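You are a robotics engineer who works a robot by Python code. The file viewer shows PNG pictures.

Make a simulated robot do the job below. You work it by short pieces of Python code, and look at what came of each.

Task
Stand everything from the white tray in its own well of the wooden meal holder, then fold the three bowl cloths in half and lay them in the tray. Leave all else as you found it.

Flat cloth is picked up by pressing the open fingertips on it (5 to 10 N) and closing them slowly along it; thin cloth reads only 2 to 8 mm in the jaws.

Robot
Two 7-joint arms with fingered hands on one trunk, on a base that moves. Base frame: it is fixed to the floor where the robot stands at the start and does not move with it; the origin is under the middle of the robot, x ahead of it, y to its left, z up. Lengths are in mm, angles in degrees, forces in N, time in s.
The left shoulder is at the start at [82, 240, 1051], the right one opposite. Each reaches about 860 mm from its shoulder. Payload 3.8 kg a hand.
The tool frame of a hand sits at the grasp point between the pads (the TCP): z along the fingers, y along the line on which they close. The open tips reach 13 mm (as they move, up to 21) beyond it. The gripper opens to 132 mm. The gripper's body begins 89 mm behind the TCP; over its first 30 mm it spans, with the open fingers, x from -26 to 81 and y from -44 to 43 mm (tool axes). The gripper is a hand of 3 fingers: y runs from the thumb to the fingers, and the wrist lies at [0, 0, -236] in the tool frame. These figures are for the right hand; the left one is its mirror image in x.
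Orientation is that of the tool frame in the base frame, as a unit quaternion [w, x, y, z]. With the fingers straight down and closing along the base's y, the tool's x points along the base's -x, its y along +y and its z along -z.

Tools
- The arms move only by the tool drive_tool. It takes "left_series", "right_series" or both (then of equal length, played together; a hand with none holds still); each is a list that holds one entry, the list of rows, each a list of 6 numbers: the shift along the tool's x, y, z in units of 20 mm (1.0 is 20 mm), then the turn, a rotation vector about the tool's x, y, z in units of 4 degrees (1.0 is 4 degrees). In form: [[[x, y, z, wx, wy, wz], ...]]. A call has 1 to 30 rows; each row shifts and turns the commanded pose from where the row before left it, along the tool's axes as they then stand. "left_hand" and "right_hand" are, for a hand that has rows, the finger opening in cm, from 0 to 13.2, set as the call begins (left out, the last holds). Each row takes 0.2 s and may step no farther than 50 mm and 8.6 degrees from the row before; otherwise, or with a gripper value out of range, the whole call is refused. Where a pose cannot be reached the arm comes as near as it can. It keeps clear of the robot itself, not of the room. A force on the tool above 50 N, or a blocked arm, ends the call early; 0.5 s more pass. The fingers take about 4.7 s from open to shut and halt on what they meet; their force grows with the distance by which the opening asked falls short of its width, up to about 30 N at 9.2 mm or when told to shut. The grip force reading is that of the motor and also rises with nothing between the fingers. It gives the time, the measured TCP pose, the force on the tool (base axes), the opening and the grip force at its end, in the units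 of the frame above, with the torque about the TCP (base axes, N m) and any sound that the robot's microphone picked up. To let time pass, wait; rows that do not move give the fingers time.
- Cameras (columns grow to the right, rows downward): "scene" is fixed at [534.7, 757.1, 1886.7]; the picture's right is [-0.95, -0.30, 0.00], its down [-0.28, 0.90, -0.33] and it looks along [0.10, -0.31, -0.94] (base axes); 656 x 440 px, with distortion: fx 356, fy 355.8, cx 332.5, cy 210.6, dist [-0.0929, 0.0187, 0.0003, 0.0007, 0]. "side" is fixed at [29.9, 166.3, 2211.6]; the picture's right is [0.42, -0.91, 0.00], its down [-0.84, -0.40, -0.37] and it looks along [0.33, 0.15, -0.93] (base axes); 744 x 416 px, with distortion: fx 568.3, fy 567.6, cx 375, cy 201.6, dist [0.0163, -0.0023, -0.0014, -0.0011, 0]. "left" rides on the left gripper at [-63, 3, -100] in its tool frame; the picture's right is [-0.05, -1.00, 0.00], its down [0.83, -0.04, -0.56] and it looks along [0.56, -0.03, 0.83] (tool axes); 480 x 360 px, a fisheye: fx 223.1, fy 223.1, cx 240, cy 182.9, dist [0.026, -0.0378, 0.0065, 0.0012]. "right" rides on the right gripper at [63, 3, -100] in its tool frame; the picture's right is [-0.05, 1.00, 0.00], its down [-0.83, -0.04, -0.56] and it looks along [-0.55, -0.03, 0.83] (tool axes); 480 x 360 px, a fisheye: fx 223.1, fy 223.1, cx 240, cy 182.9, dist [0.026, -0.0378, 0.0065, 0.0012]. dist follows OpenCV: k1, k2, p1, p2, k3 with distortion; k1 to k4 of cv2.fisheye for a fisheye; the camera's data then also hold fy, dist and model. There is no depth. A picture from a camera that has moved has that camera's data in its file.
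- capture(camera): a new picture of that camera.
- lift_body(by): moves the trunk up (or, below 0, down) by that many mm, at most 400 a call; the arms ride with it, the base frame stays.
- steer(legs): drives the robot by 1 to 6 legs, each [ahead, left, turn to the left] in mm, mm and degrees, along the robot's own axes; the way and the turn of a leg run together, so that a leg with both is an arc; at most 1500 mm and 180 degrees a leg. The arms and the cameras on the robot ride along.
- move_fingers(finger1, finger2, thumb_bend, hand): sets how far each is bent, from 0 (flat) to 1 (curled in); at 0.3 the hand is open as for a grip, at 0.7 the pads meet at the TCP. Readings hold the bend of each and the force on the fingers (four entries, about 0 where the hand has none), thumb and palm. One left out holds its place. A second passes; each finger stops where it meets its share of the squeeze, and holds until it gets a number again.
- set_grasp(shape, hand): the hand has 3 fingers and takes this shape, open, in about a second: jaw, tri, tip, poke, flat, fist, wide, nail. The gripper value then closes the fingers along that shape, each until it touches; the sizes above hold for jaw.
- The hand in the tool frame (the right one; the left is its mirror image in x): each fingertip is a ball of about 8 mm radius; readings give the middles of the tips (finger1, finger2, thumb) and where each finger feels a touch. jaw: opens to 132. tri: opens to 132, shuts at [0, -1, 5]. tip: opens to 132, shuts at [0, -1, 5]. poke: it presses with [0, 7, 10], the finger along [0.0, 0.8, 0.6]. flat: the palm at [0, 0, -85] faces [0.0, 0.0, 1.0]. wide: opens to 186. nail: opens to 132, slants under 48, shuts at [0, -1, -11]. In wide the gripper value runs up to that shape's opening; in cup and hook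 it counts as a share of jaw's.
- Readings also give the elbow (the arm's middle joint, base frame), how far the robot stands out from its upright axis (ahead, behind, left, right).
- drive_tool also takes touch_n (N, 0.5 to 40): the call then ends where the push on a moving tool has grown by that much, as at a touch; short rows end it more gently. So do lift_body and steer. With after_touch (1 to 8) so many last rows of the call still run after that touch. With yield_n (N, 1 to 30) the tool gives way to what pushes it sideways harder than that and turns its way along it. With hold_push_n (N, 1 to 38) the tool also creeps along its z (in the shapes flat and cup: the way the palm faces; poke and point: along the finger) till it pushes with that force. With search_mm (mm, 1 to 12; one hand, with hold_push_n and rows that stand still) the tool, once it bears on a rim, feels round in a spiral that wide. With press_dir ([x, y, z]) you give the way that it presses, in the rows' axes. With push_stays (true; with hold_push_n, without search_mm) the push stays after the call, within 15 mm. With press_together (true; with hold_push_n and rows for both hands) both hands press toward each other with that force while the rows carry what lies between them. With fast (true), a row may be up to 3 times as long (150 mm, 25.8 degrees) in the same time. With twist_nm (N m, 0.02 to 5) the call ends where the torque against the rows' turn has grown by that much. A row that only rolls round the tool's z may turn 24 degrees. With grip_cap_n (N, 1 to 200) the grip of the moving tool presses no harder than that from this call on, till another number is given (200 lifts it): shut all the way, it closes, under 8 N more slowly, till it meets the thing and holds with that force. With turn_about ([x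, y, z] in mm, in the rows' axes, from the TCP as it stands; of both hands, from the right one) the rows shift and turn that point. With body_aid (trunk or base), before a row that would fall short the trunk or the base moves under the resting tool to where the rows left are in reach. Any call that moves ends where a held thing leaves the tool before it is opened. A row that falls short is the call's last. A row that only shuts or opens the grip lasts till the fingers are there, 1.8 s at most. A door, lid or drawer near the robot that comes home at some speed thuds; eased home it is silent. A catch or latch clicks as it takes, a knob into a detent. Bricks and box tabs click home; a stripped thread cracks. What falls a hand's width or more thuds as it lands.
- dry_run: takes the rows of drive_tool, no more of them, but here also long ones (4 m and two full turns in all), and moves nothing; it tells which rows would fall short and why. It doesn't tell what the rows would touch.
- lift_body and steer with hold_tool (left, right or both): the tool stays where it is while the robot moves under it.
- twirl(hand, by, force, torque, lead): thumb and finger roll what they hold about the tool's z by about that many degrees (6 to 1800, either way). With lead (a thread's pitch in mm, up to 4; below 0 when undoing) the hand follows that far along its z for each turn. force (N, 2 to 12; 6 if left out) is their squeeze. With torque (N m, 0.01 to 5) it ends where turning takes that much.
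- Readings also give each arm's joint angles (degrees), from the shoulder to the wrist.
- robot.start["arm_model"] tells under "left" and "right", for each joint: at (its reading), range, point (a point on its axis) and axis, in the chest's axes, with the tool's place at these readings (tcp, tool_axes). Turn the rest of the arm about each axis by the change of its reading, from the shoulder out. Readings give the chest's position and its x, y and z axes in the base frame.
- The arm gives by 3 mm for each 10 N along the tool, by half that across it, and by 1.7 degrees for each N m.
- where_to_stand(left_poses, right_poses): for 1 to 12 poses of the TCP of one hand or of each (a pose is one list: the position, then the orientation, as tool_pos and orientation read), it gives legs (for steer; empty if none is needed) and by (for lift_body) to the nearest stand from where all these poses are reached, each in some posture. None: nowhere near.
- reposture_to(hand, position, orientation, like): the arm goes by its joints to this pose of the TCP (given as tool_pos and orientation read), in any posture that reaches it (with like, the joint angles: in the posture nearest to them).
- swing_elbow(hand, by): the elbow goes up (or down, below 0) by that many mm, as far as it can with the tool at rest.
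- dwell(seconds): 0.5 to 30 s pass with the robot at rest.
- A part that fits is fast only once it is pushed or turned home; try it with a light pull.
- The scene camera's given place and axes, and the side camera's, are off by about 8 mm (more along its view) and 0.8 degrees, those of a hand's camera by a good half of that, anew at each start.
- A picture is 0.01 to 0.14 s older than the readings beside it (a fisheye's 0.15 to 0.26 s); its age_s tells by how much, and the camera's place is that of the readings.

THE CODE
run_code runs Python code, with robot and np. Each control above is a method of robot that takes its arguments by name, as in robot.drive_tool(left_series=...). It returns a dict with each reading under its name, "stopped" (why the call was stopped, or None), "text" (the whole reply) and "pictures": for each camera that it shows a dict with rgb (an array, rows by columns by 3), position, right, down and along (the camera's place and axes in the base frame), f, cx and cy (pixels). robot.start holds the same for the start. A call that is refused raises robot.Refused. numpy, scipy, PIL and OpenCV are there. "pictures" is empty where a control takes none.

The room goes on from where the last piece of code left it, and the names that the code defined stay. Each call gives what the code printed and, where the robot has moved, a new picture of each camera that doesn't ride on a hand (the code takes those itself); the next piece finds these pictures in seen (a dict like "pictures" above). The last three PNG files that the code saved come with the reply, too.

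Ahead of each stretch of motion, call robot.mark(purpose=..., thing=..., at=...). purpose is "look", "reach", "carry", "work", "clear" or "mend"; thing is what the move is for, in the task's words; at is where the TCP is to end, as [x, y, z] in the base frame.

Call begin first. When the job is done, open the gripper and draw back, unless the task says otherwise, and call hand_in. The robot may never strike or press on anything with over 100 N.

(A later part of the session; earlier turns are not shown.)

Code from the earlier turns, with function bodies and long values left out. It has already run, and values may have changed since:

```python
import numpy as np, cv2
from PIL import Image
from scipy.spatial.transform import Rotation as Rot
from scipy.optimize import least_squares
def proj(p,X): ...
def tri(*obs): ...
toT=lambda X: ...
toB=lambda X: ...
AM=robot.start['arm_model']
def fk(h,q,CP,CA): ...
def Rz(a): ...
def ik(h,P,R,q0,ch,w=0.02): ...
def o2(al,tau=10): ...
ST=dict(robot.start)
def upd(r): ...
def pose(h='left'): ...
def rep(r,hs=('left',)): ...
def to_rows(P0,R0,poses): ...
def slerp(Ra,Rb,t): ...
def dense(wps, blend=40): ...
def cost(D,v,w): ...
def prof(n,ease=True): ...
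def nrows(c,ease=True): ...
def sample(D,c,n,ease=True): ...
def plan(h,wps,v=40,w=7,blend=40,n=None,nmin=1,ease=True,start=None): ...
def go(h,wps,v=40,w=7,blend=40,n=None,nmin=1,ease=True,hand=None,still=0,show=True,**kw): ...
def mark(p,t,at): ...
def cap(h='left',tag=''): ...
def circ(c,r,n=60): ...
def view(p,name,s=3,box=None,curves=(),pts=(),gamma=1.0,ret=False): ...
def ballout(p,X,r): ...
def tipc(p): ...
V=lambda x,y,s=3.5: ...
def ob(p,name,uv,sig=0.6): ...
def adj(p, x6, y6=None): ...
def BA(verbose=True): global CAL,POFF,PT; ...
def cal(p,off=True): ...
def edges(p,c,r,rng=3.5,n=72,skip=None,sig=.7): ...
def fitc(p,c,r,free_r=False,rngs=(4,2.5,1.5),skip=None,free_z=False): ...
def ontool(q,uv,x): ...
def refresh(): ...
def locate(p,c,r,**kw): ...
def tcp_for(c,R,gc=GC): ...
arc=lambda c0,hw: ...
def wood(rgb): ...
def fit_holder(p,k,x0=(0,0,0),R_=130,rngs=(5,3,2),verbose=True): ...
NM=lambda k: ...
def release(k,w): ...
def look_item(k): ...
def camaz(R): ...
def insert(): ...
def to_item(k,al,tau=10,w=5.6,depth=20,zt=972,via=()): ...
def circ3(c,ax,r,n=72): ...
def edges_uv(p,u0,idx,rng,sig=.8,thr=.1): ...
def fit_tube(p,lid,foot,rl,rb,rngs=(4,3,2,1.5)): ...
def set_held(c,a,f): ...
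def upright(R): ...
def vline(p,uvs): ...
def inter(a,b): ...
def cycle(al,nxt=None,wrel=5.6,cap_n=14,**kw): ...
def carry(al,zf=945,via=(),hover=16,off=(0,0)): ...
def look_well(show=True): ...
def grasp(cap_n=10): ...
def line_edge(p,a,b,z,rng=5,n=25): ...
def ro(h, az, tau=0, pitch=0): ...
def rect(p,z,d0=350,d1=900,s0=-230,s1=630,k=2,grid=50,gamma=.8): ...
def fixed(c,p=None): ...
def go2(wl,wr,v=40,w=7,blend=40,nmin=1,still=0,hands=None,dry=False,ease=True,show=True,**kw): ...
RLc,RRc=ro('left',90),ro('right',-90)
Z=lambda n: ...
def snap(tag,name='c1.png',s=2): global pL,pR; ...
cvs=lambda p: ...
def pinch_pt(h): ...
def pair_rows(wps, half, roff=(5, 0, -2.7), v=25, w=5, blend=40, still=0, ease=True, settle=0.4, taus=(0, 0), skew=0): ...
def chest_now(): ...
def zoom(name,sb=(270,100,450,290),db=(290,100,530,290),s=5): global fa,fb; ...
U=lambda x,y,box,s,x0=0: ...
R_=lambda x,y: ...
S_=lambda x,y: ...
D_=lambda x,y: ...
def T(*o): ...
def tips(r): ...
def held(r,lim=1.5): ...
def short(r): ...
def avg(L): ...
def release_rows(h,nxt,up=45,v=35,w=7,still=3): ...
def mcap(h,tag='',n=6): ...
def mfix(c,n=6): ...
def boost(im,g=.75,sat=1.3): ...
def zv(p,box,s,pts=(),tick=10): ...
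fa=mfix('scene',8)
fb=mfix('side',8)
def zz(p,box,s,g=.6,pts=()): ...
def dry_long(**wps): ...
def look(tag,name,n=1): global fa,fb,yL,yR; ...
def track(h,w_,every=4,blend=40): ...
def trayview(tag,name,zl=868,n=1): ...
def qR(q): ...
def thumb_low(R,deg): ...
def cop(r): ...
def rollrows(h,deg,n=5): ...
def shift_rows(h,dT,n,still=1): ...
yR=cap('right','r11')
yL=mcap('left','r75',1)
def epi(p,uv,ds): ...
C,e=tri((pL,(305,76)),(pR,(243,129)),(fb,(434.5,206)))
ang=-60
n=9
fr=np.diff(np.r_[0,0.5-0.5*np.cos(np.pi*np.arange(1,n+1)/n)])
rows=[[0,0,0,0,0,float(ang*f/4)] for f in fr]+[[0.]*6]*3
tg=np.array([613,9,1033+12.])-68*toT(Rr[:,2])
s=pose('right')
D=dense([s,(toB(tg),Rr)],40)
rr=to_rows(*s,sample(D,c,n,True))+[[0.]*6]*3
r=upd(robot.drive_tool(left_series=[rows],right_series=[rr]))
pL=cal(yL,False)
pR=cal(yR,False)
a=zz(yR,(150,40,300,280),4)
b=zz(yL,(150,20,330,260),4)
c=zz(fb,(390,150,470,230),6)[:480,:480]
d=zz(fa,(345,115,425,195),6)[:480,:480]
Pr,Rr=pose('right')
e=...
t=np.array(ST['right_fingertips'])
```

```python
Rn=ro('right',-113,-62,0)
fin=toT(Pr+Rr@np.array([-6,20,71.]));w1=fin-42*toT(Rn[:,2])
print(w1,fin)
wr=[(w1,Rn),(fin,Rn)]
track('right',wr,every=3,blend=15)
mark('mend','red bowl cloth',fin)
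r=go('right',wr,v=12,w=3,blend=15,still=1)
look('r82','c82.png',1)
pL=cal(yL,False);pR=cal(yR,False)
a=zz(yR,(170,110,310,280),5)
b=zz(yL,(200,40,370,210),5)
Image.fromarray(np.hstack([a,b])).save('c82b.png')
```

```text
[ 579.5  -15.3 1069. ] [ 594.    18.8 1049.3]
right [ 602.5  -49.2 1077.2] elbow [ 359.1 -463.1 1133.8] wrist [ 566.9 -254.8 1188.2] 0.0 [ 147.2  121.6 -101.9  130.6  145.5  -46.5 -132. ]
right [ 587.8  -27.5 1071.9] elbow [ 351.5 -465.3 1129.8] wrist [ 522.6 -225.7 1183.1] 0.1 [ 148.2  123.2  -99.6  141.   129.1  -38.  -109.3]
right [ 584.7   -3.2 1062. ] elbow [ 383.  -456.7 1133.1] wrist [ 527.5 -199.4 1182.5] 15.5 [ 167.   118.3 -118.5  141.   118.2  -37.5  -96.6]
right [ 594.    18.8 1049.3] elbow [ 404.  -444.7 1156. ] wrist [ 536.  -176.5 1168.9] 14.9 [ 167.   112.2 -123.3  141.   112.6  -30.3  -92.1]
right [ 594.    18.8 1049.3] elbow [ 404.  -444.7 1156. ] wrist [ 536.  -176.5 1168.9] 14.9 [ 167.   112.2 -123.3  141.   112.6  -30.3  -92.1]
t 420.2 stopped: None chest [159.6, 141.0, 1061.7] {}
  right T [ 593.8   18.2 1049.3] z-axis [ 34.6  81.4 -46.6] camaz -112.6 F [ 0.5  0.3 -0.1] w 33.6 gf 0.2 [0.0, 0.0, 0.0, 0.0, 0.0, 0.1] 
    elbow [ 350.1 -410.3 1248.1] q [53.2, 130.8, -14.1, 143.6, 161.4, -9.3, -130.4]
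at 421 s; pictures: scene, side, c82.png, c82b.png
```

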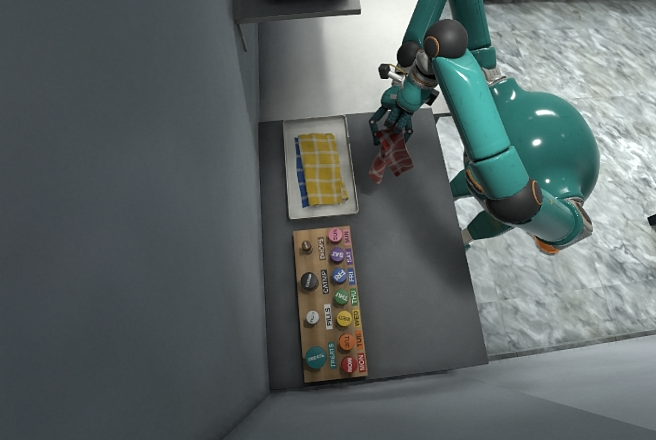

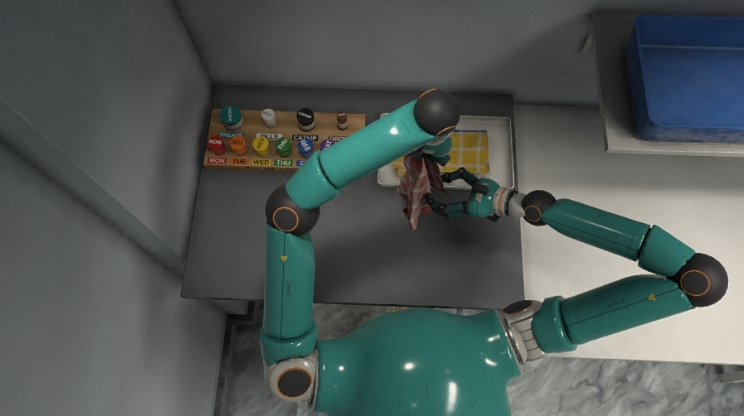

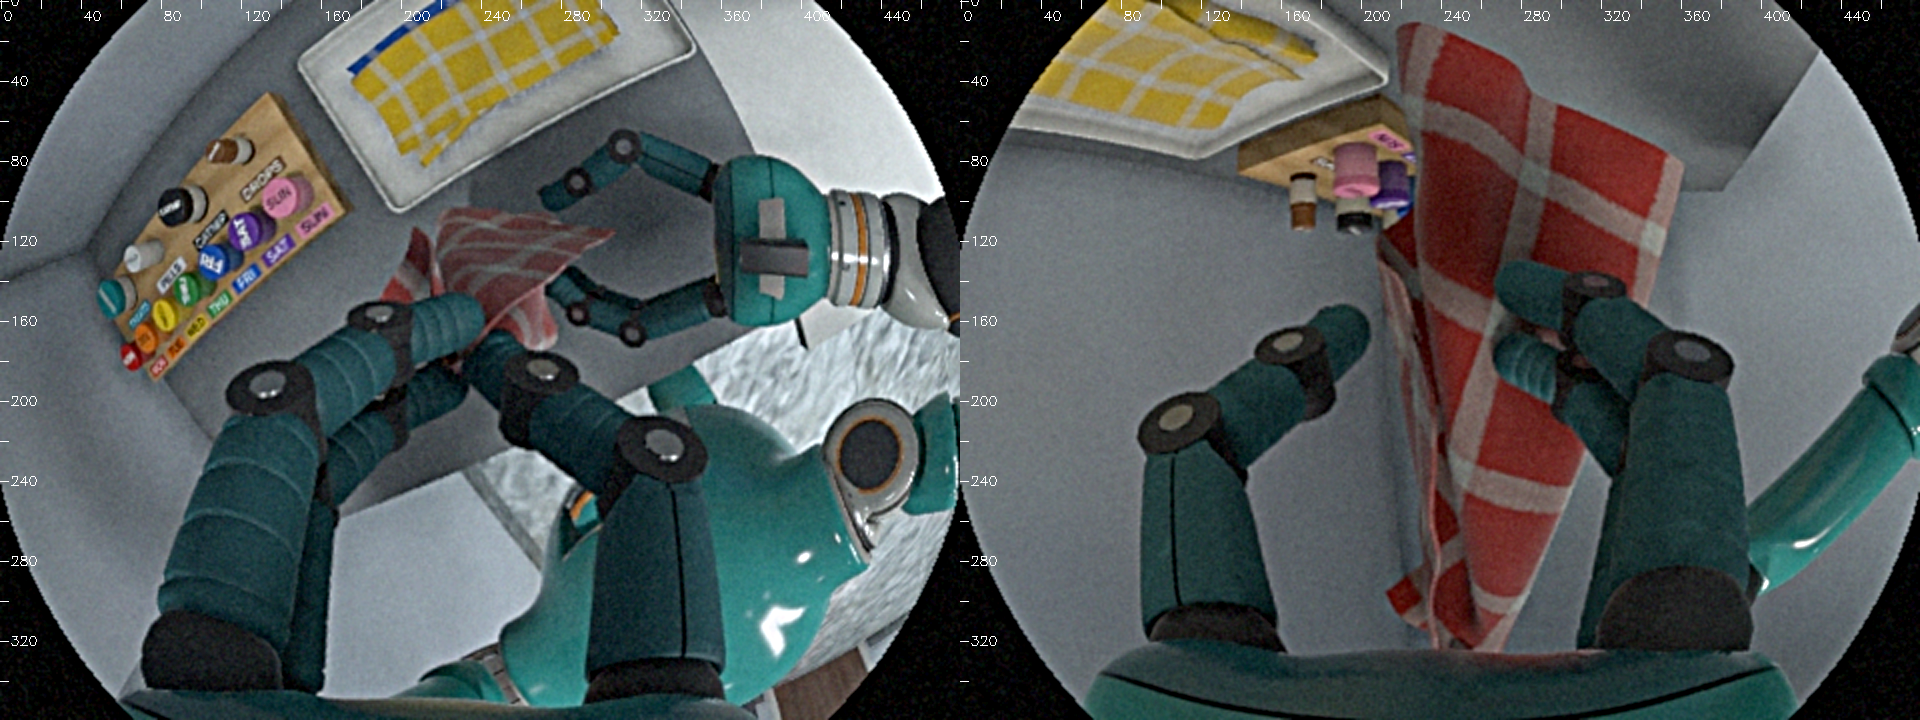

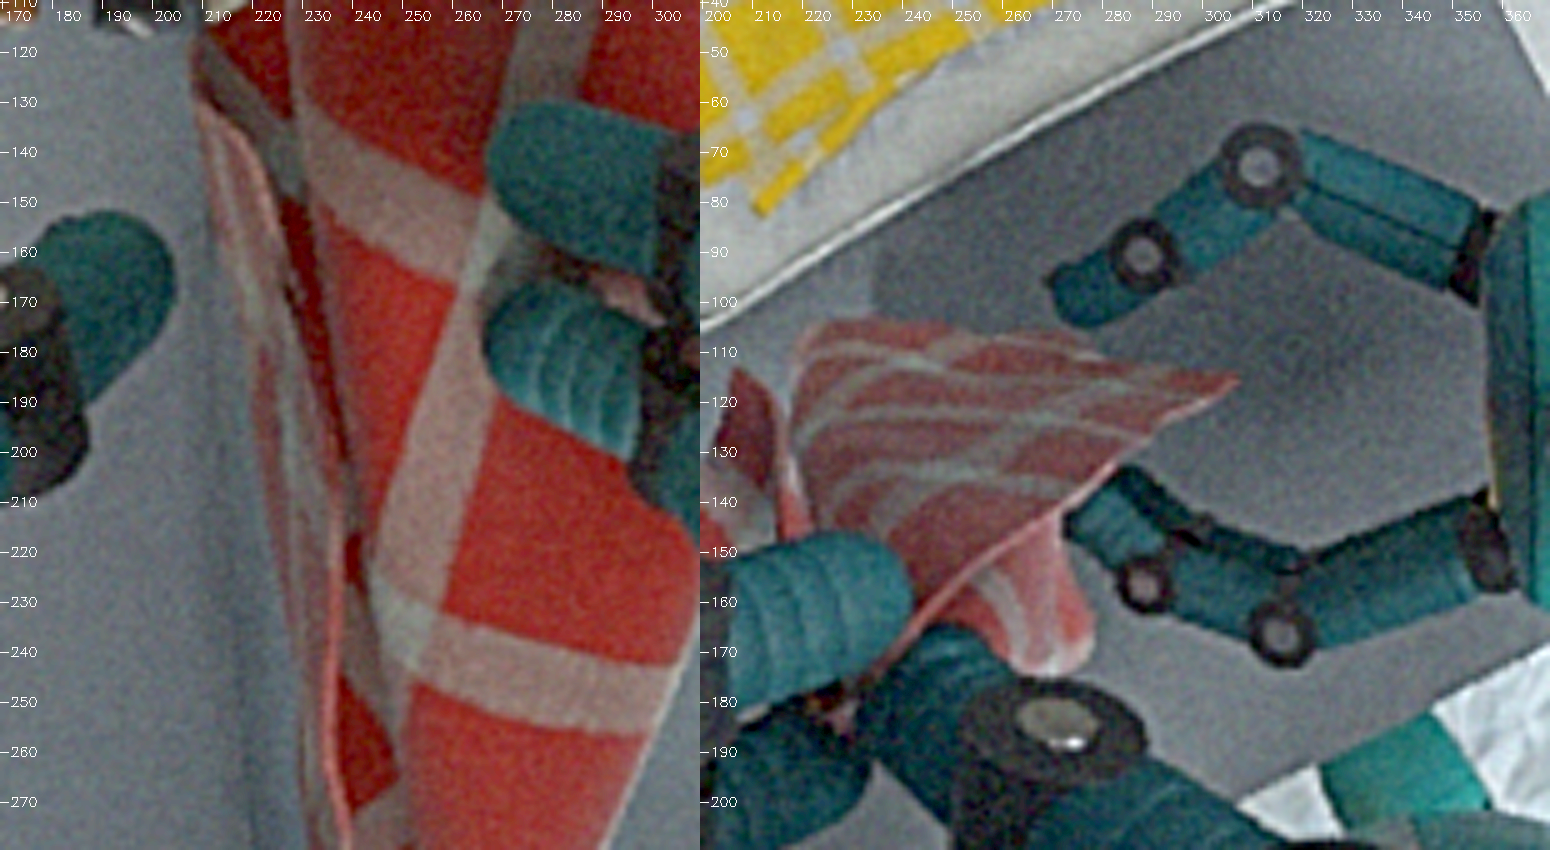

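```python
mark('mend','red bowl cloth',toT(pose('right')[0]))
r=upd(robot.drive_tool(right_series=Z(1),right_hand=0,grip_cap_n=11));rep(r,('right',));tips(r)
look('r83','c83.png',1)
pL=cal(yL,False);pR=cal(yR,False)
a=zz(yR,(170,110,310,280),5)
b=zz(yL,(200,40,370,210),5)
Image.fromarray(np.hstack([a,b])).save('c83b.png')
```

```text
t 423.5 stopped: None chest [159.5, 140.9, 1061.7] {}
  right T [ 593.8   18.  1049.5] z-axis [ 34.8  81.4 -46.4] camaz -112.6 F [0.4 0.4 0.1] w 0.0 gf 10.8 [0.1, 0.0, 0.0, 0.0, 0.1, 0.0] 
    elbow [ 350.1 -410.3 1248.1] q [53.3, 130.8, -14.2, 143.6, 161.4, -9.3, -130.4]
   left 0.0 10.6 [[-11.7, 1.6, 3.7], [12.2, 5.3, 6.2], [0.5, -8.2, 3.1]] [0.72, 0.71, 0.69]
   right 0.0 10.8 [[12.1, 3.1, 6.1], [-12.1, 4.4, 5.4], [-0.3, -8.4, 5.2]] [0.72, 0.71, 0.7]
at 424 s; pictures: scene, side, c83.png, c83b.png
```

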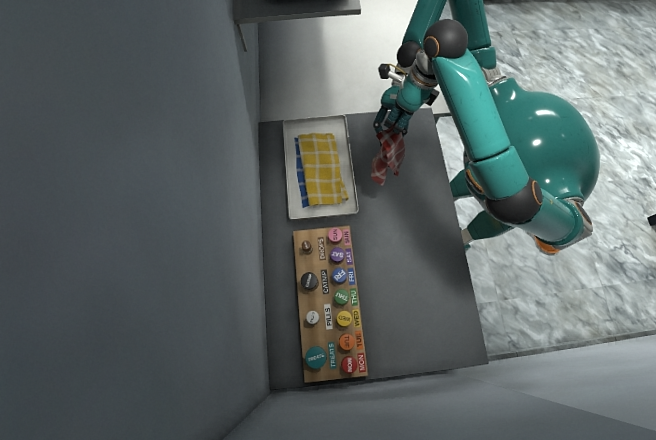

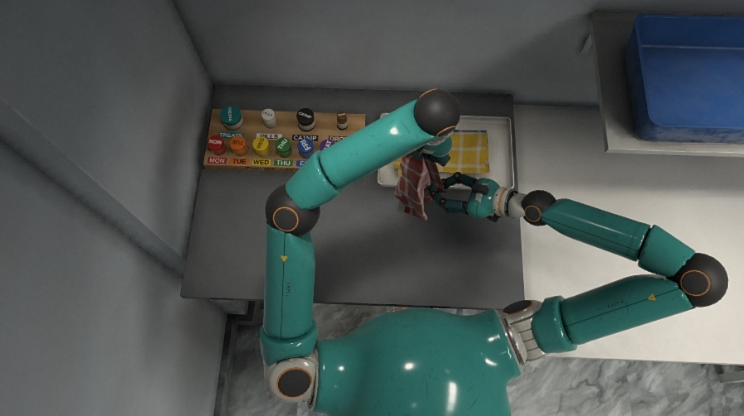

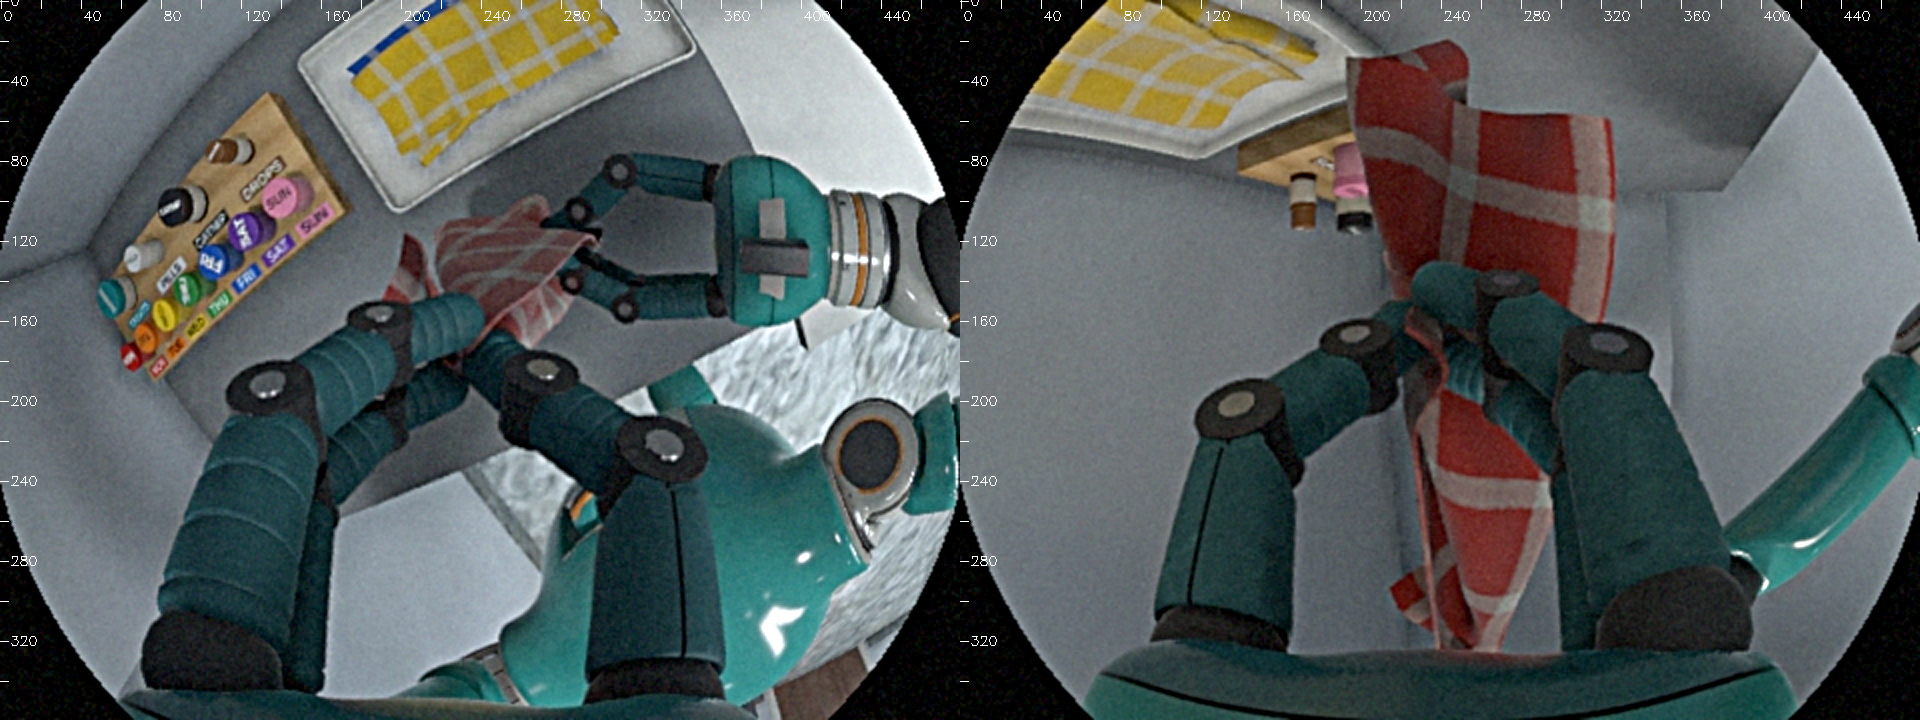

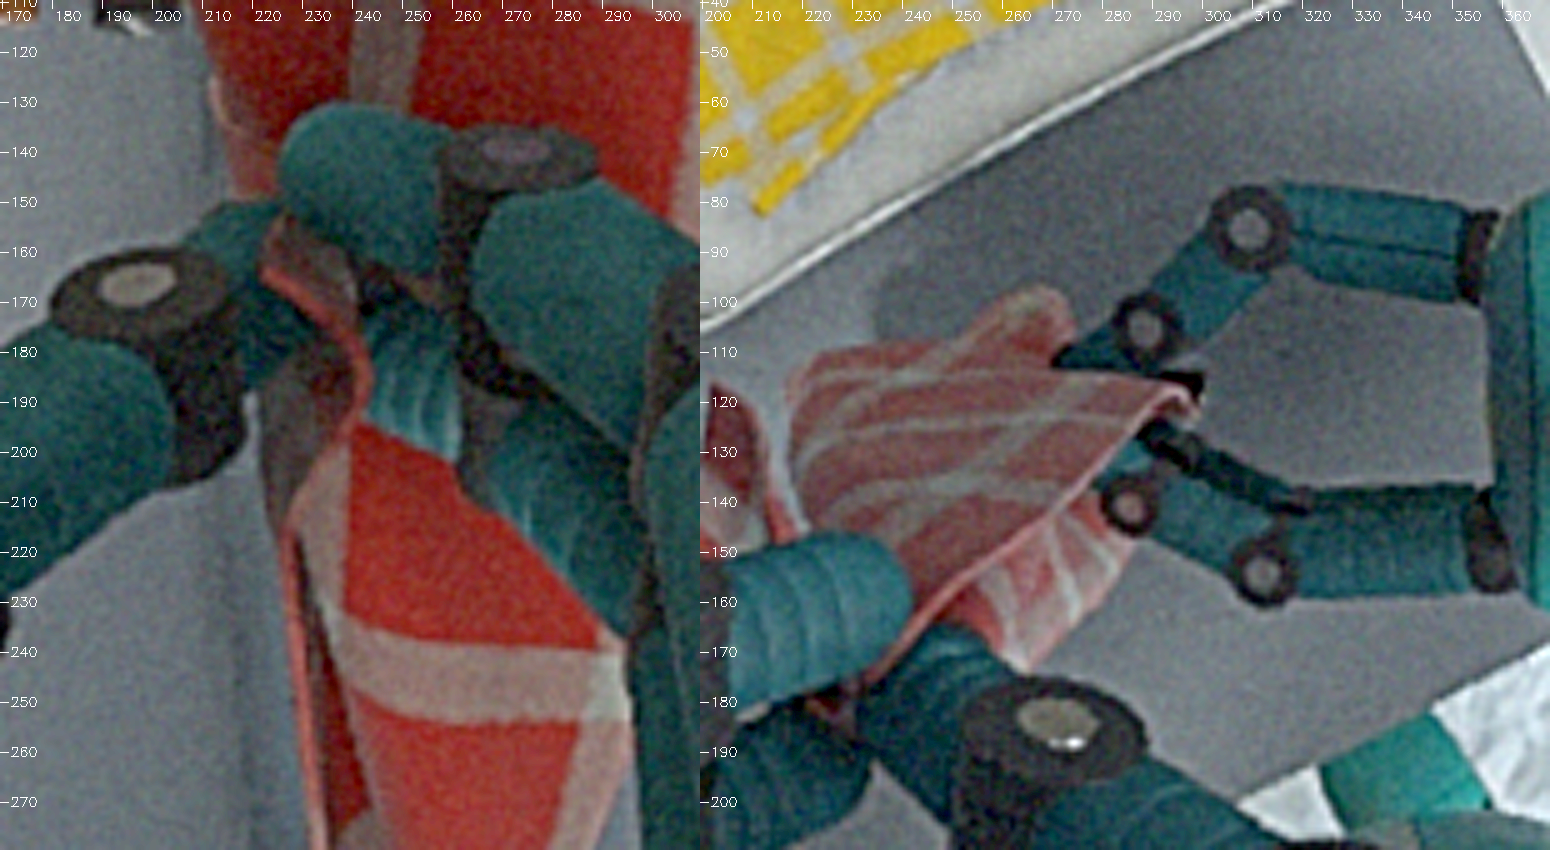

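```python
RLn=pose('left')[1]
wl=[((600,100,1214),RLn),((600,140,1200),RLn)]
wr=[((597,-12,1105),ro('right',-104,-42,4)),((600,-18,1165),ro('right',-96,-18,9)),((600,-8,1212),ro('right',-90,0,12))]
Ds={};n=1
for h,wp in(('left',wl),('right',wr)):
    s=pose(h);D=dense([s]+[(toB(P),R) for P,R in wp],40);c=cost(D,20,6);Ds[h]=(s,D,c);n=max(n,nrows(c[-1],True))
sm={h:sample(D,c,n,True) for h,(s,D,c) in Ds.items()}
print(n,[round(np.linalg.norm(a[0]-b[0])) for a,b in zip(sm['left'],sm['right'])])
go2(wl,wr,v=20,w=6,dry=True)
track('right',wr,every=3)
```

```text
13 [165, 158, 151, 146, 143, 141, 139, 139, 140, 141, 144, 147, 148]
13 right hand would fall short: row 12, 13 (row 12: joint 2 at its end (1 is at the shoulder); short by 12.0 mm and 5.0 degrees; the last pose is in reach with the trunk moved by 100.0 mm; with body_aid the robot looks for a place from which the rows are in reach)
left fingertips at the last pose, as now bent (base frame): [[510.0, 363.0, 1198.0], [488.0, 372.0, 1192.0], [496.0, 356.0, 1196.0]]
right fingertips at the last pose, as now bent (base frame): [[558.0, 217.0, 1205.0], [547.0, 238.0, 1205.0], [563.0, 232.0, 1208.0]]
right [ 593.8   18.  1049.5] elbow [ 357.3 -410.4 1245.3] wrist [ 522.5 -174.3 1164.9] 7.3 [  50.8  129.6  -11.3  141.   161.   -12.7 -130. ]
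right [ 595.     7.  1069.9] elbow [ 339.  -401.6 1261.8] wrist [ 524.7 -174.2 1204.4] 0.0 [  53.7  133.7   -9.1  136.8  161.   -23.3 -127.7]
right [ 598.5  -15.  1135. ] elbow [ 344.7 -343.9 1311.1] wrist [ 553.  -130.6 1336.1] 0.0 [  37.5  144.    17.3  112.   159.2  -60.3 -126. ]
right [ 598.5  -15.  1135. ] elbow [ 344.7 -343.9 1311.1] wrist [ 553.  -130.6 1336.1] 0.0 [  37.5  144.    17.3  112.   159.2  -60.3 -126. ]
right [ 600.    -9.7 1204.1] elbow [ 459.1 -298.1 1278.5] wrist [ 541.1  -51.  1425.8] 19.4 [ -10.4  144.    89.9   90.9  125.5 -104.1 -107.6]
right [ 600.   -8. 1212.] elbow [ 456.6 -298.5 1280.5] wrist [ 534.5  -51.2 1429.8] 28.9 [  -9.4  144.    90.    91.2  124.7 -104.9 -108.6]
right [ 600.   -8. 1212.] elbow [ 456.6 -298.5 1280.5] wrist [ 534.5  -51.2 1429.8] 28.9 [  -9.4  144.    90.    91.2  124.7 -104.9 -108.6]
at 424 s; pictures: scene, side
```

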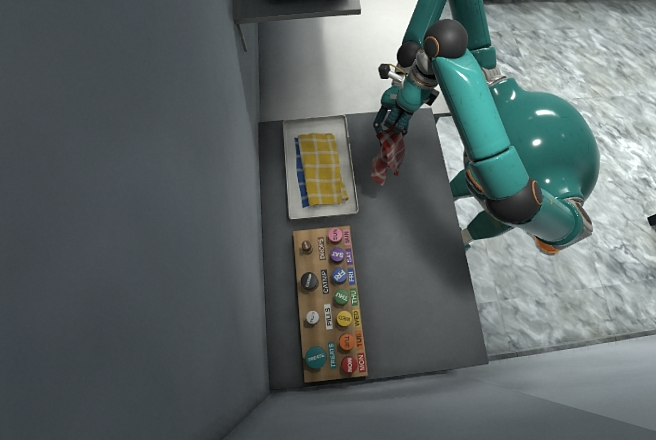

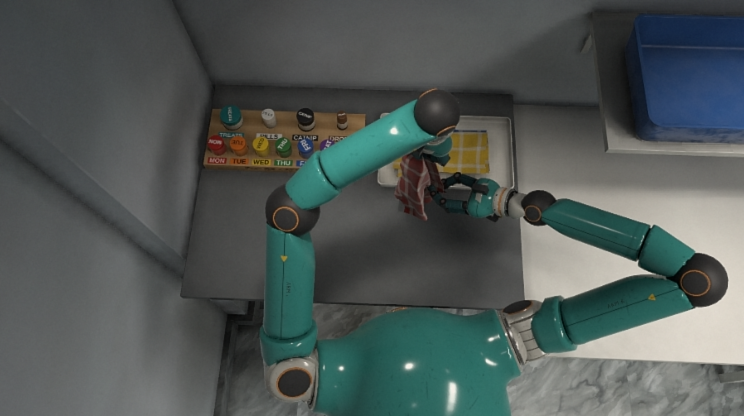

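```python
print([ (j['range']) for j in robot.start['arm_model']['right']['joints']] if 'joints' in robot.start['arm_model']['right'] else robot.start['arm_model']['right'])
fin=((600,-8,1212),ro('right',-90,0,12))
cands={
 'A':[((620,-20,1060),ro('right',-95,-55,0)),((620,-30,1100),ro('right',-90,-25,8)),((610,-20,1150),ro('right',-90,0,12)),fin],
 'B':[((625,0,1050),ro('right',-95,-40,0)),((630,0,1070),ro('right',-90,-10,0)),((620,0,1130),ro('right',-90,0,8)),fin],
 'C':[((640,10,1080),ro('right',-90,-60,0)),((640,20,1150),ro('right',-90,-40,8)),((620,10,1200),ro('right',-90,-15,12)),fin],
 'D':[((600,30,1060),ro('right',-100,-30,0)),((600,30,1100),ro('right',-90,0,10)),fin],
 'E':[((640,-60,1080),ro('right',-85,-62,0)),((640,-60,1150),ro('right',-85,-40,8)),((620,-30,1200),ro('right',-90,-15,12)),fin],
}
for k,w_ in cands.items():
    print(k);dry_long(right=w_)
```

```text
{'at': [132.16, 53.1, -66.51, 116.21, 115.45, -96.72, 6.26], 'range': [[-66.0, 170.0], [-23.0, 147.0], [-147.0, 147.0], [2.0, 144.0], [-164.0, 164.0], [-115.0, 115.0], [-172.0, 172.0]], 'point': [[20.0, -173.9, 0.0], [35.1, -232.8, 32.6], [93.2, -271.5, 99.6], [232.6, -335.0, 267.9], [236.2, -239.7, 297.4], [206.3, -39.9, 309.4], [232.2, -39.7, 260.9]], 'axis': [[0.0, -0.9553, 0.2955], [0.6712, -0.2191, -0.7082], [0.6004, -0.3996, 0.6927], [-0.7889, -0.1539, 0.595], [-0.1474, 0.9873, 0.0598], [0.8777, 0.1028, 0.468], [0.47, 0.0051, -0.8826]], 'slides': [False, False, False, False, False, False, False], 'tcp': [317.4, -38.7, 100.8], 'tool_axes': [[-0.8827, 0.0063, -0.47], [0.0032, 1.0, 0.0075], [0.47, 0.0051, -0.8826]]}
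A
right hand would fall short: row 4 (row 4: the arm would meet the other arm; short by 56.0 mm and 0.0 degrees; the last pose is in reach with the trunk moved by 100.0 mm; with body_aid the robot looks for a place from which the rows are in reach)
right fingertips at the last pose, as now bent (base frame): [[558.0, 217.0, 1205.0], [547.0, 238.0, 1205.0], [563.0, 232.0, 1209.0]]
B
right hand would fall short: row 3, 4 (row 3: the arm would meet the other arm; short by 34.0 mm and 7.0 degrees; the last pose is in reach with the trunk moved by 100.0 mm; with body_aid the robot looks for a place from which the rows are in reach)
right fingertips at the last pose, as now bent (base frame): [[558.0, 217.0, 1205.0], [547.0, 238.0, 1205.0], [563.0, 232.0, 1209.0]]
C
right hand would fall short: row 4 (row 4: the arm would meet the other arm; short by 11.0 mm and 6.0 degrees; the last pose is in reach with the trunk moved by 100.0 mm; with body_aid the robot looks for a place from which the rows are in reach)
right fingertips at the last pose, as now bent (base frame): [[558.0, 217.0, 1205.0], [547.0, 238.0, 1205.0], [563.0, 232.0, 1209.0]]
D
right hand would fall short: row 2, 3 (row 2: the arm would meet the other arm; short by 20.0 mm and 16.0 degrees; the last pose is in reach with the trunk moved by 100.0 mm; with body_aid the robot looks for a place from which the rows are in reach)
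right fingertips at the last pose, as now bent (base frame): [[558.0, 217.0, 1205.0], [547.0, 238.0, 1205.0], [563.0, 232.0, 1209.0]]
E
right hand would fall short: row 4 (row 4: the arm would meet the other arm; short by 6.0 mm and 3.0 degrees; the last pose is in reach with the trunk moved by 100.0 mm; with body_aid the robot looks for a place from which the rows are in reach)
right fingertips at the last pose, as now bent (base frame): [[558.0, 217.0, 1206.0], [547.0, 238.0, 1205.0], [563.0, 232.0, 1209.0]]
at 424 s; pictures: scene, side
```

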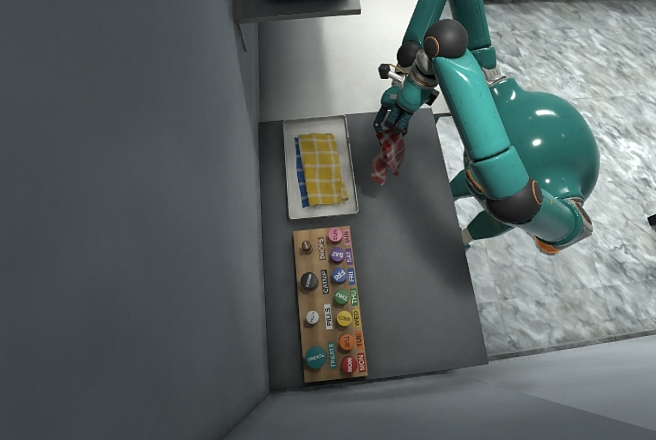

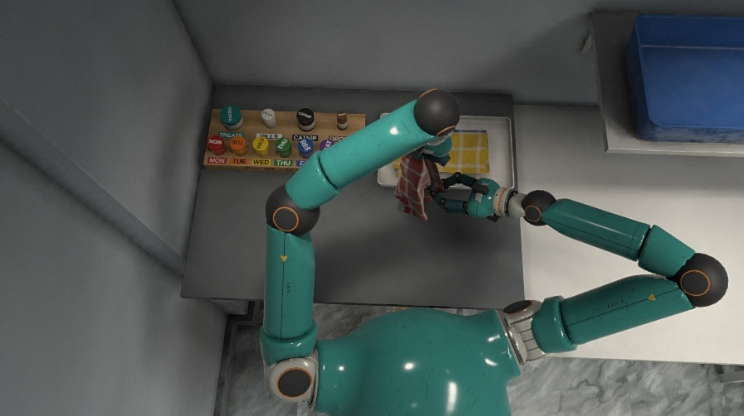

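```python
def manifold(h,P,R,q0,j1s):
    rg=np.array(AM[h]['range']);ch=chest_now();out=[];q=np.array(q0,float)
    for j1 in j1s:
        def f(x):
            p,r,pts=fk(h,np.r_[j1,x],*ch);return np.r_[p-P,np.degrees(Rot.from_matrix(r@R.T).as_rotvec())*3,0.001*(x-q[1:])]
        s=least_squares(f,q[1:]);q=np.r_[j1,s.x];m=np.minimum(q-rg[:,0],rg[:,1]-q)
        out.append((q.round(),round(np.linalg.norm(s.fun[:6]),1),int(m.argmin())+1,round(m.min()),toT(fk(h,q,*ch)[2][3]).round()))
    return out
q0=np.array(ST['right_joint angles'])
for nm,(P_,R_) in {'now':(toT(pose('right')[0]),pose('right')[1]),'mid':((605,-20,1090),ro('right',-98,-45,4)),'mid2':((605,-20,1130),ro('right',-95,-25,8))}.items():
    print(nm)
    for o in manifold('right',toB(P_),R_,q0,range(50,171,20)):print('  ',*o)
wl2=[((600,220,1200),RLn)]
for k,w_ in cands.items():
    print(k);dry_long(right=w_,left=wl2*len(w_))
```

```text
now
   [  50.  136.  -14.  143.  199.   -9. -167.] 0.0 5 -35 [ 341. -394. 1270.]
   [ 70. 119. -25. 145. 116. -18. -88.] 0.0 4 -1 [ 375. -438. 1194.]
   [ 90. 116. -44. 146. 109. -22. -82.] 0.0 4 -2 [ 384. -445. 1174.]
   [110. 114. -64. 147. 106. -24. -80.] 0.0 4 -3 [ 389. -447. 1165.]
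   [130. 114. -85. 147. 103. -26. -79.] 0.0 4 -3 [ 392. -449. 1159.]
   [ 150.  114. -105.  147.  100.  -28.  -79.] 0.0 4 -3 [ 394. -449. 1152.]
   [ 170.  115. -126.  146.   98.  -29.  -78.] 0.0 4 -2 [ 396. -450. 1144.]
mid
   [  50.  127.   -0.  124.  155.  -47. -131.] 6.0 5 9 [ 364. -414. 1239.]
   [  70.   92.    0.  125.  122.  -72. -100.] 4.7 4 19 [ 469. -426. 1094.]
   [  90.  104.  -27.  125.  131.  -63. -108.] 0.0 4 19 [ 436. -432. 1151.]
   [ 110.  106.  -49.  126.  132.  -60. -110.] 0.0 4 18 [ 427. -432. 1165.]
   [ 130.  107.  -71.  127.  132.  -59. -111.] 0.0 4 17 [ 423. -432. 1172.]
   [ 150.  107.  -92.  127.  132.  -58. -112.] 0.0 4 17 [ 420. -432. 1177.]
   [ 170.  107. -114.  127.  132.  -57. -113.] 0.0 1 0 [ 416. -431. 1182.]
mid2
   [  50.  155.   -0.  119.  171.  -53. -144.] 31.8 2 -8 [ 280. -320. 1334.]
   [  70.  111.    0.  126.  131.  -67. -109.] 58.7 4 18 [ 399. -439. 1174.]
   [  90.   72.    0.  120.  111. -105.  -90.] 36.9 6 10 [ 554. -349. 1065.]
   [ 110.   19.   23.  114.   90. -166.  -71.] 0.0 6 -51 [ 607.  -69. 1049.]
   [ 130.   -8.   53.  115.   86. -203.  -55.] 0.0 6 -88 [ 525.   72. 1115.]
   [ 150.  -17.   78.  116.   79. -224.  -50.] 0.0 6 -109 [ 453.  109. 1185.]
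   [ 170.  -17.  103.  116.   73. -243.  -44.] 0.0 6 -128 [ 390.  105. 1253.]
A
every row is in reach
left fingertips at the last pose, as now bent (base frame): [[478.0, 437.0, 1198.0], [456.0, 445.0, 1192.0], [464.0, 430.0, 1196.0]]
right fingertips at the last pose, as now bent (base frame): [[558.0, 217.0, 1205.0], [547.0, 238.0, 1205.0], [563.0, 232.0, 1209.0]]
B
right hand would fall short: row 3, 4 (row 3: joint 2 at its end (1 is at the shoulder); short by 27.0 mm and 6.0 degrees; the last pose is in reach with the trunk moved by 100.0 mm; with body_aid the robot looks for a place from which the rows are in reach)
left fingertips at the last pose, as now bent (base frame): [[478.0, 437.0, 1198.0], [456.0, 445.0, 1192.0], [464.0, 430.0, 1196.0]]
right fingertips at the last pose, as now bent (base frame): [[558.0, 217.0, 1205.0], [547.0, 238.0, 1205.0], [563.0, 232.0, 1209.0]]
C
every row is in reach
left fingertips at the last pose, as now bent (base frame): [[478.0, 437.0, 1198.0], [456.0, 445.0, 1192.0], [464.0, 430.0, 1196.0]]
right fingertips at the last pose, as now bent (base frame): [[558.0, 217.0, 1205.0], [547.0, 238.0, 1205.0], [563.0, 232.0, 1209.0]]
D
right hand would fall short: row 2, 3 (row 2: joint 2 at its end (1 is at the shoulder); short by 10.0 mm and 8.0 degrees; the last pose is in reach with the trunk moved by 100.0 mm; with body_aid the robot looks for a place from which the rows are in reach)
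left fingertips at the last pose, as now bent (base frame): [[478.0, 437.0, 1198.0], [456.0, 445.0, 1192.0], [464.0, 430.0, 1196.0]]
right fingertips at the last pose, as now bent (base frame): [[558.0, 217.0, 1205.0], [547.0, 238.0, 1205.0], [563.0, 232.0, 1209.0]]
E
every row is in reach
left fingertips at the last pose, as now bent (base frame): [[478.0, 437.0, 1198.0], [456.0, 445.0, 1192.0], [464.0, 430.0, 1196.0]]
right fingertips at the last pose, as now bent (base frame): [[558.0, 217.0, 1206.0], [547.0, 238.0, 1205.0], [563.0, 232.0, 1209.0]]
at 424 s; pictures: scene, side
```

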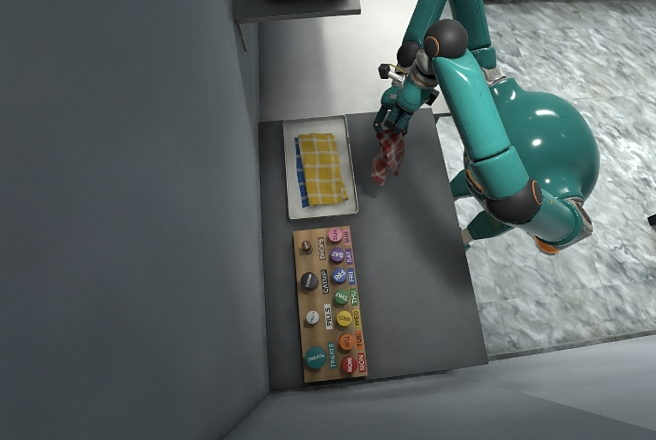

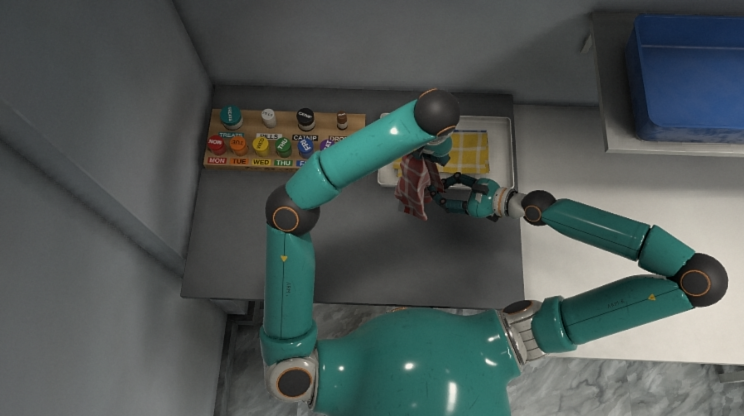

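```python
def both_rows(wl,wr,v=20,w=6,blend=40):
    Ds={};n=1
    for h,wp in(('left',wl),('right',wr)):
        s=pose(h);D=dense([s]+[(toB(P),R) for P,R in wp],blend);c=cost(D,v,w);Ds[h]=(s,D,c);n=max(n,nrows(c[-1],True))
    return {h:sample(D,c,n,True) for h,(s,D,c) in Ds.items()}
ext={'right':[((600,-8,1212),ro('right',-90,0,12)),((600,100,1230),ro('right',-90,10,12)),((600,-118,1142),RRc),((848,-110,976),ro('right',-90,0,36)),((741,-110,897),ro('right',-90,0,25))],'left':[((600,330,1200),RLn)]*5}
tests={
'A':([((610,100,1214),RLn),((600,140,1200),RLn)],[((620,-15,1068),ro('right',-96,-55,0)),((620,-25,1110),ro('right',-90,-25,8)),((610,-18,1160),ro('right',-90,0,12)),fin]),
'C':([((620,100,1214),RLn),((600,140,1200),RLn)],[((635,5,1080),ro('right',-92,-58,0)),((635,0,1150),ro('right',-90,-38,8)),fin]),
'E':([((620,70,1214),RLn),((600,140,1200),RLn)],[((635,-30,1085),ro('right',-88,-58,0)),((635,-35,1150),ro('right',-88,-36,8)),fin]),
}
for k,(a_,b_) in tests.items():
    sm=both_rows(a_,b_);print(k,len(sm['left']),[round(np.linalg.norm(a[0]-b[0])) for a,b in zip(sm['left'],sm['right'])])
    a={h+'_series':[to_rows(*pose(h),list(sm[h])+[(toB(P),R) for P,R in ext[h]])] for h in sm}
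    print(robot.dry_run(**a)['text'].split('\n')[0])
```

```text
A 16 [168, 168, 168, 168, 167, 166, 165, 163, 161, 159, 156, 152, 148, 147, 147, 148]
right hand would fall short: row 18 (row 18: joint 1, 6 at its end (1 is at the shoulder); short by 8.0 mm and 1.0 degrees; another posture of the arm reaches the last pose; with body_aid the robot looks for a place from which the rows are in reach)
C 15 [167, 163, 157, 150, 141, 131, 125, 123, 123, 125, 129, 134, 140, 146, 148]
right hand would fall short: row 17 (row 17: joint 1, 6 at its end (1 is at the shoulder); short by 8.0 mm and 1.0 degrees; another posture of the arm reaches the last pose; with body_aid the robot looks for a place from which the rows are in reach)
E 16 [167, 165, 164, 164, 162, 159, 155, 151, 149, 147, 146, 145, 145, 146, 148, 148]
right hand would fall short: row 18 (row 18: joint 1, 6 at its end (1 is at the shoulder); short by 8.0 mm and 1.0 degrees; another posture of the arm reaches the last pose; with body_aid the robot looks for a place from which the rows are in reach)
at 424 s; pictures: scene, side
```

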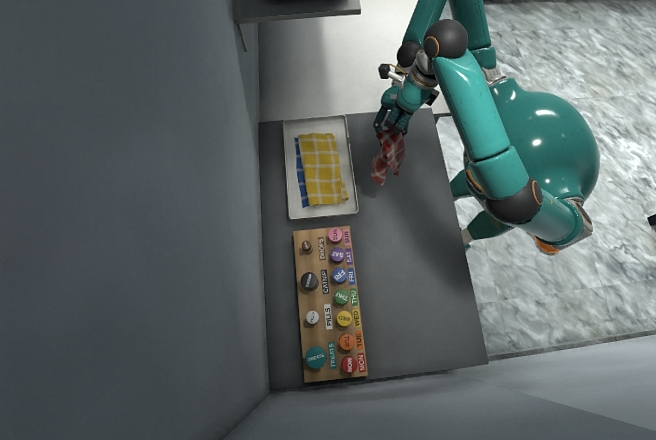

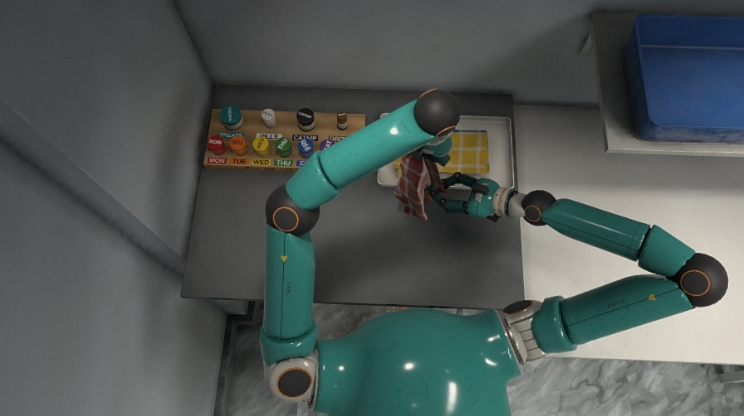

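```python
wl=[((620,98,1214),RLn),((600,133,1203),RLn)];wr=tests['C'][1]
mark('mend','red bowl cloth',(600,-8,1212))
r=go2(wl,wr,v=20,w=6,still=1);tips(r)
look('r84','c84.png',1)
```

```text
t 428.1 stopped: None chest [159.7, 141.2, 1060.6] {}
  left T [ 599.6  132.7 1202.8] z-axis [ 20.5   0.5 -97.9] camaz -35.3 F [ 0.4  0.  -0.2] w 0.0 gf 11.1 [0.0, 0.1, 0.1, 0.1, 0.0, 0.0] 
    elbow [ 434.7  367.  1289.9] q [155.4, 40.6, -68.5, 74.6, -65.8, 111.0, -60.6]
  right T [ 600.7   -7.1 1212.3] z-axis [ 20.5  -0.3 -97.9] camaz -90.1 F [ 0.2  0.4 -0.1] w 0.0 gf 11.3 [0.0, 0.0, 0.0, 0.1, 0.0, 0.0] 
    elbow [ 509.9 -259.8 1291. ] q [160.1, 66.8, -75.9, 93.0, 122.0, -115.2, -100.4]
   left 0.0 11.1 [[-11.7, 1.6, 3.7], [12.2, 5.3, 6.2], [0.5, -8.2, 3.1]] [0.72, 0.71, 0.69]
   right 0.0 11.3 [[12.1, 2.0, 6.2], [-12.1, 3.7, 6.2], [-0.3, -8.4, 5.2]] [0.72, 0.71, 0.7]
at 430 s; pictures: scene, side, c84.png
```

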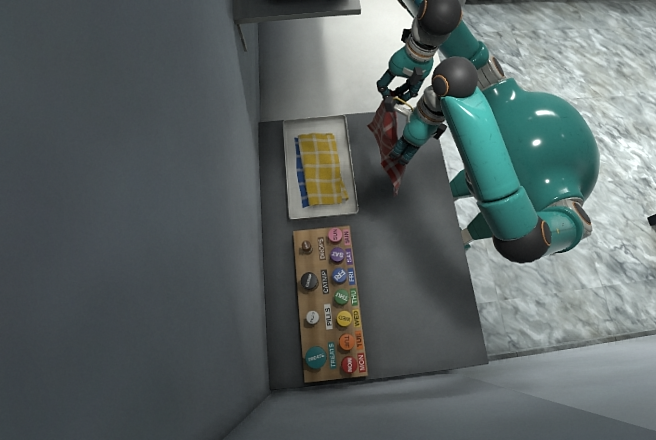

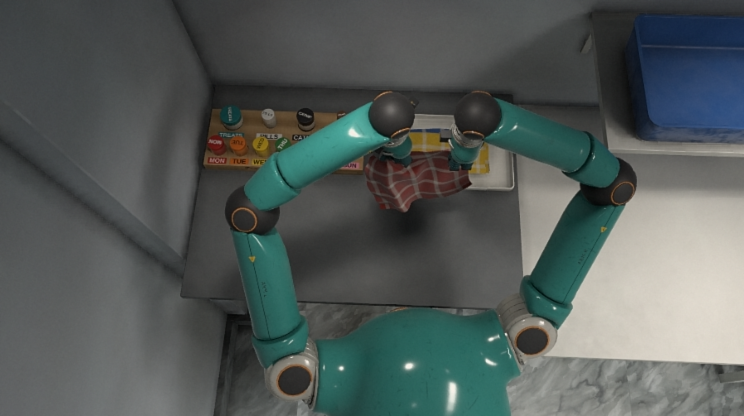

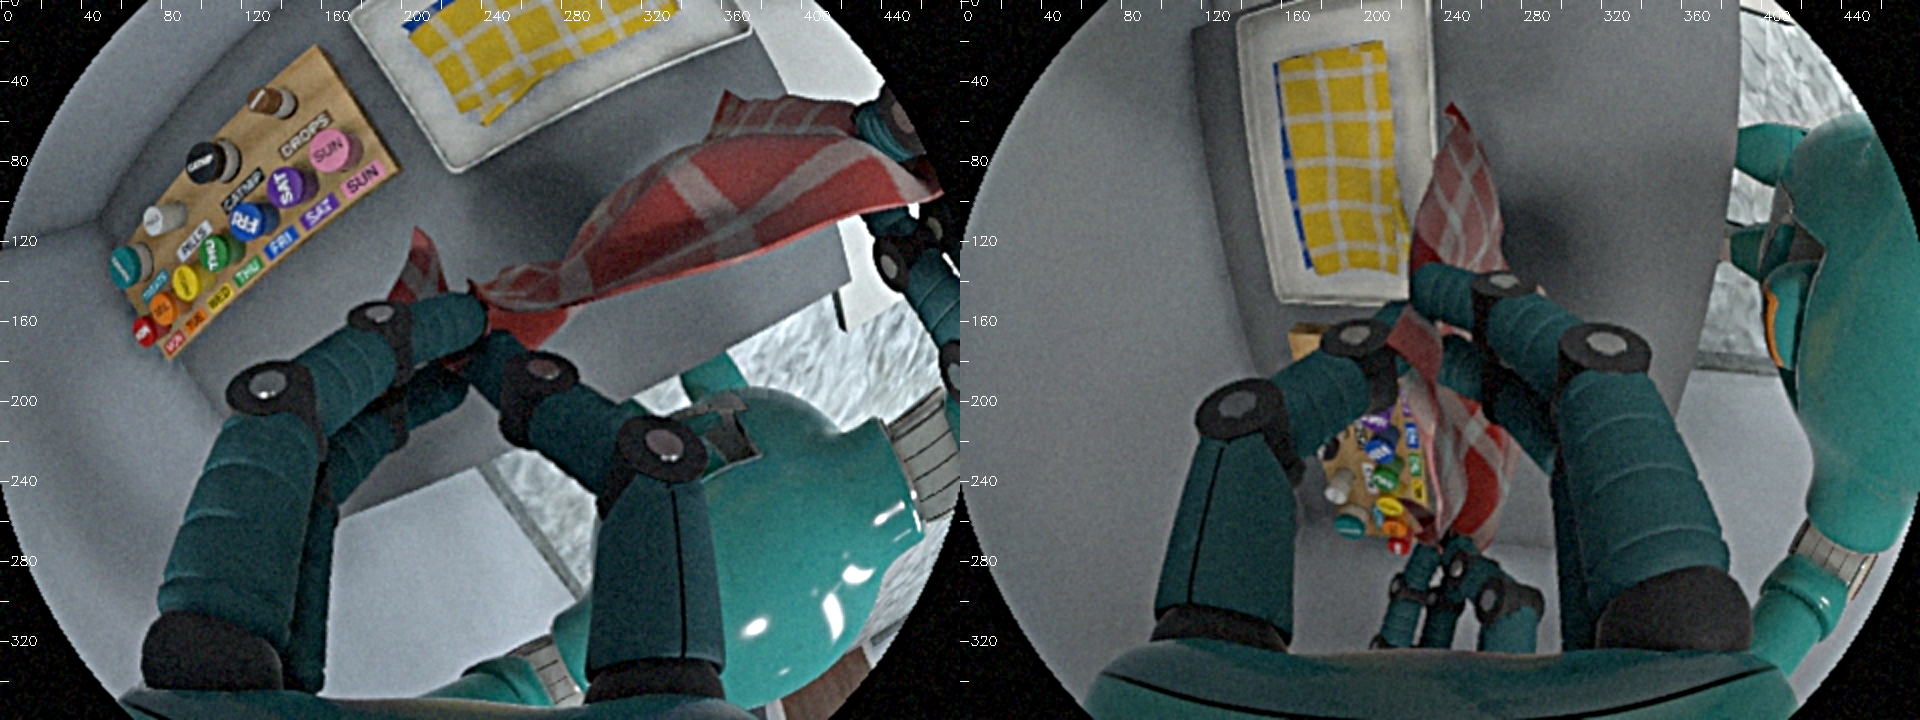

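```python
wl=[((598,165,1205),ro('left',0,0,12)),((590,165,1150),ro('left',60,-15,8)),((585,135,1050),ro('left',108,-62,0))]
rows=[[0.]*6]*4+plan('left',wl,30,8.2,40,None,1,True);print(len(rows))
track('left',wl,every=4)
t=robot.dry_run(left_series=[rows[:30]])['text'];print(t)
```

```text
26
left [ 599.6  132.7 1202.8] elbow [ 435.   366.7 1290.3] wrist [ 551.3  131.6 1434.1] 0.0 [155.4  40.7 -68.5  74.7 -65.8 111.  -60.6]
left [ 598.2  152.1 1201.1] elbow [ 426.7  384.7 1293.2] wrist [ 553.5  152.7 1433.1] 0.0 [156.1  44.3 -71.5  76.6 -63.  109.7 -38.1]
left [ 594.   165.  1177.5] elbow [ 422.   409.6 1287.1] wrist [ 575.5  185.5 1412.2] 0.0 [155.1  48.8 -77.   78.8 -54.6 104.9  -0.4]
left [ 588.1  153.5 1111.7] elbow [ 396.9  504.8 1235.7] wrist [ 578.8  279.8 1311.3] 0.0 [144.4  66.2 -80.4  99.3 -42.7  73.6  41.6]
left [ 585.  135. 1050.] elbow [ 344.6  574.8 1178.2] wrist [ 520.4  333.5 1160.9] 0.0 [130.6  82.2 -86.4 126.4 -44.3  25.8  59.8]
every row is in reach
left fingertips at the last pose, as now bent (base frame): [[483.0, 354.0, 1038.0], [489.0, 342.0, 1058.0], [493.0, 357.0, 1049.0]]
at 430 s; pictures: scene, side
```

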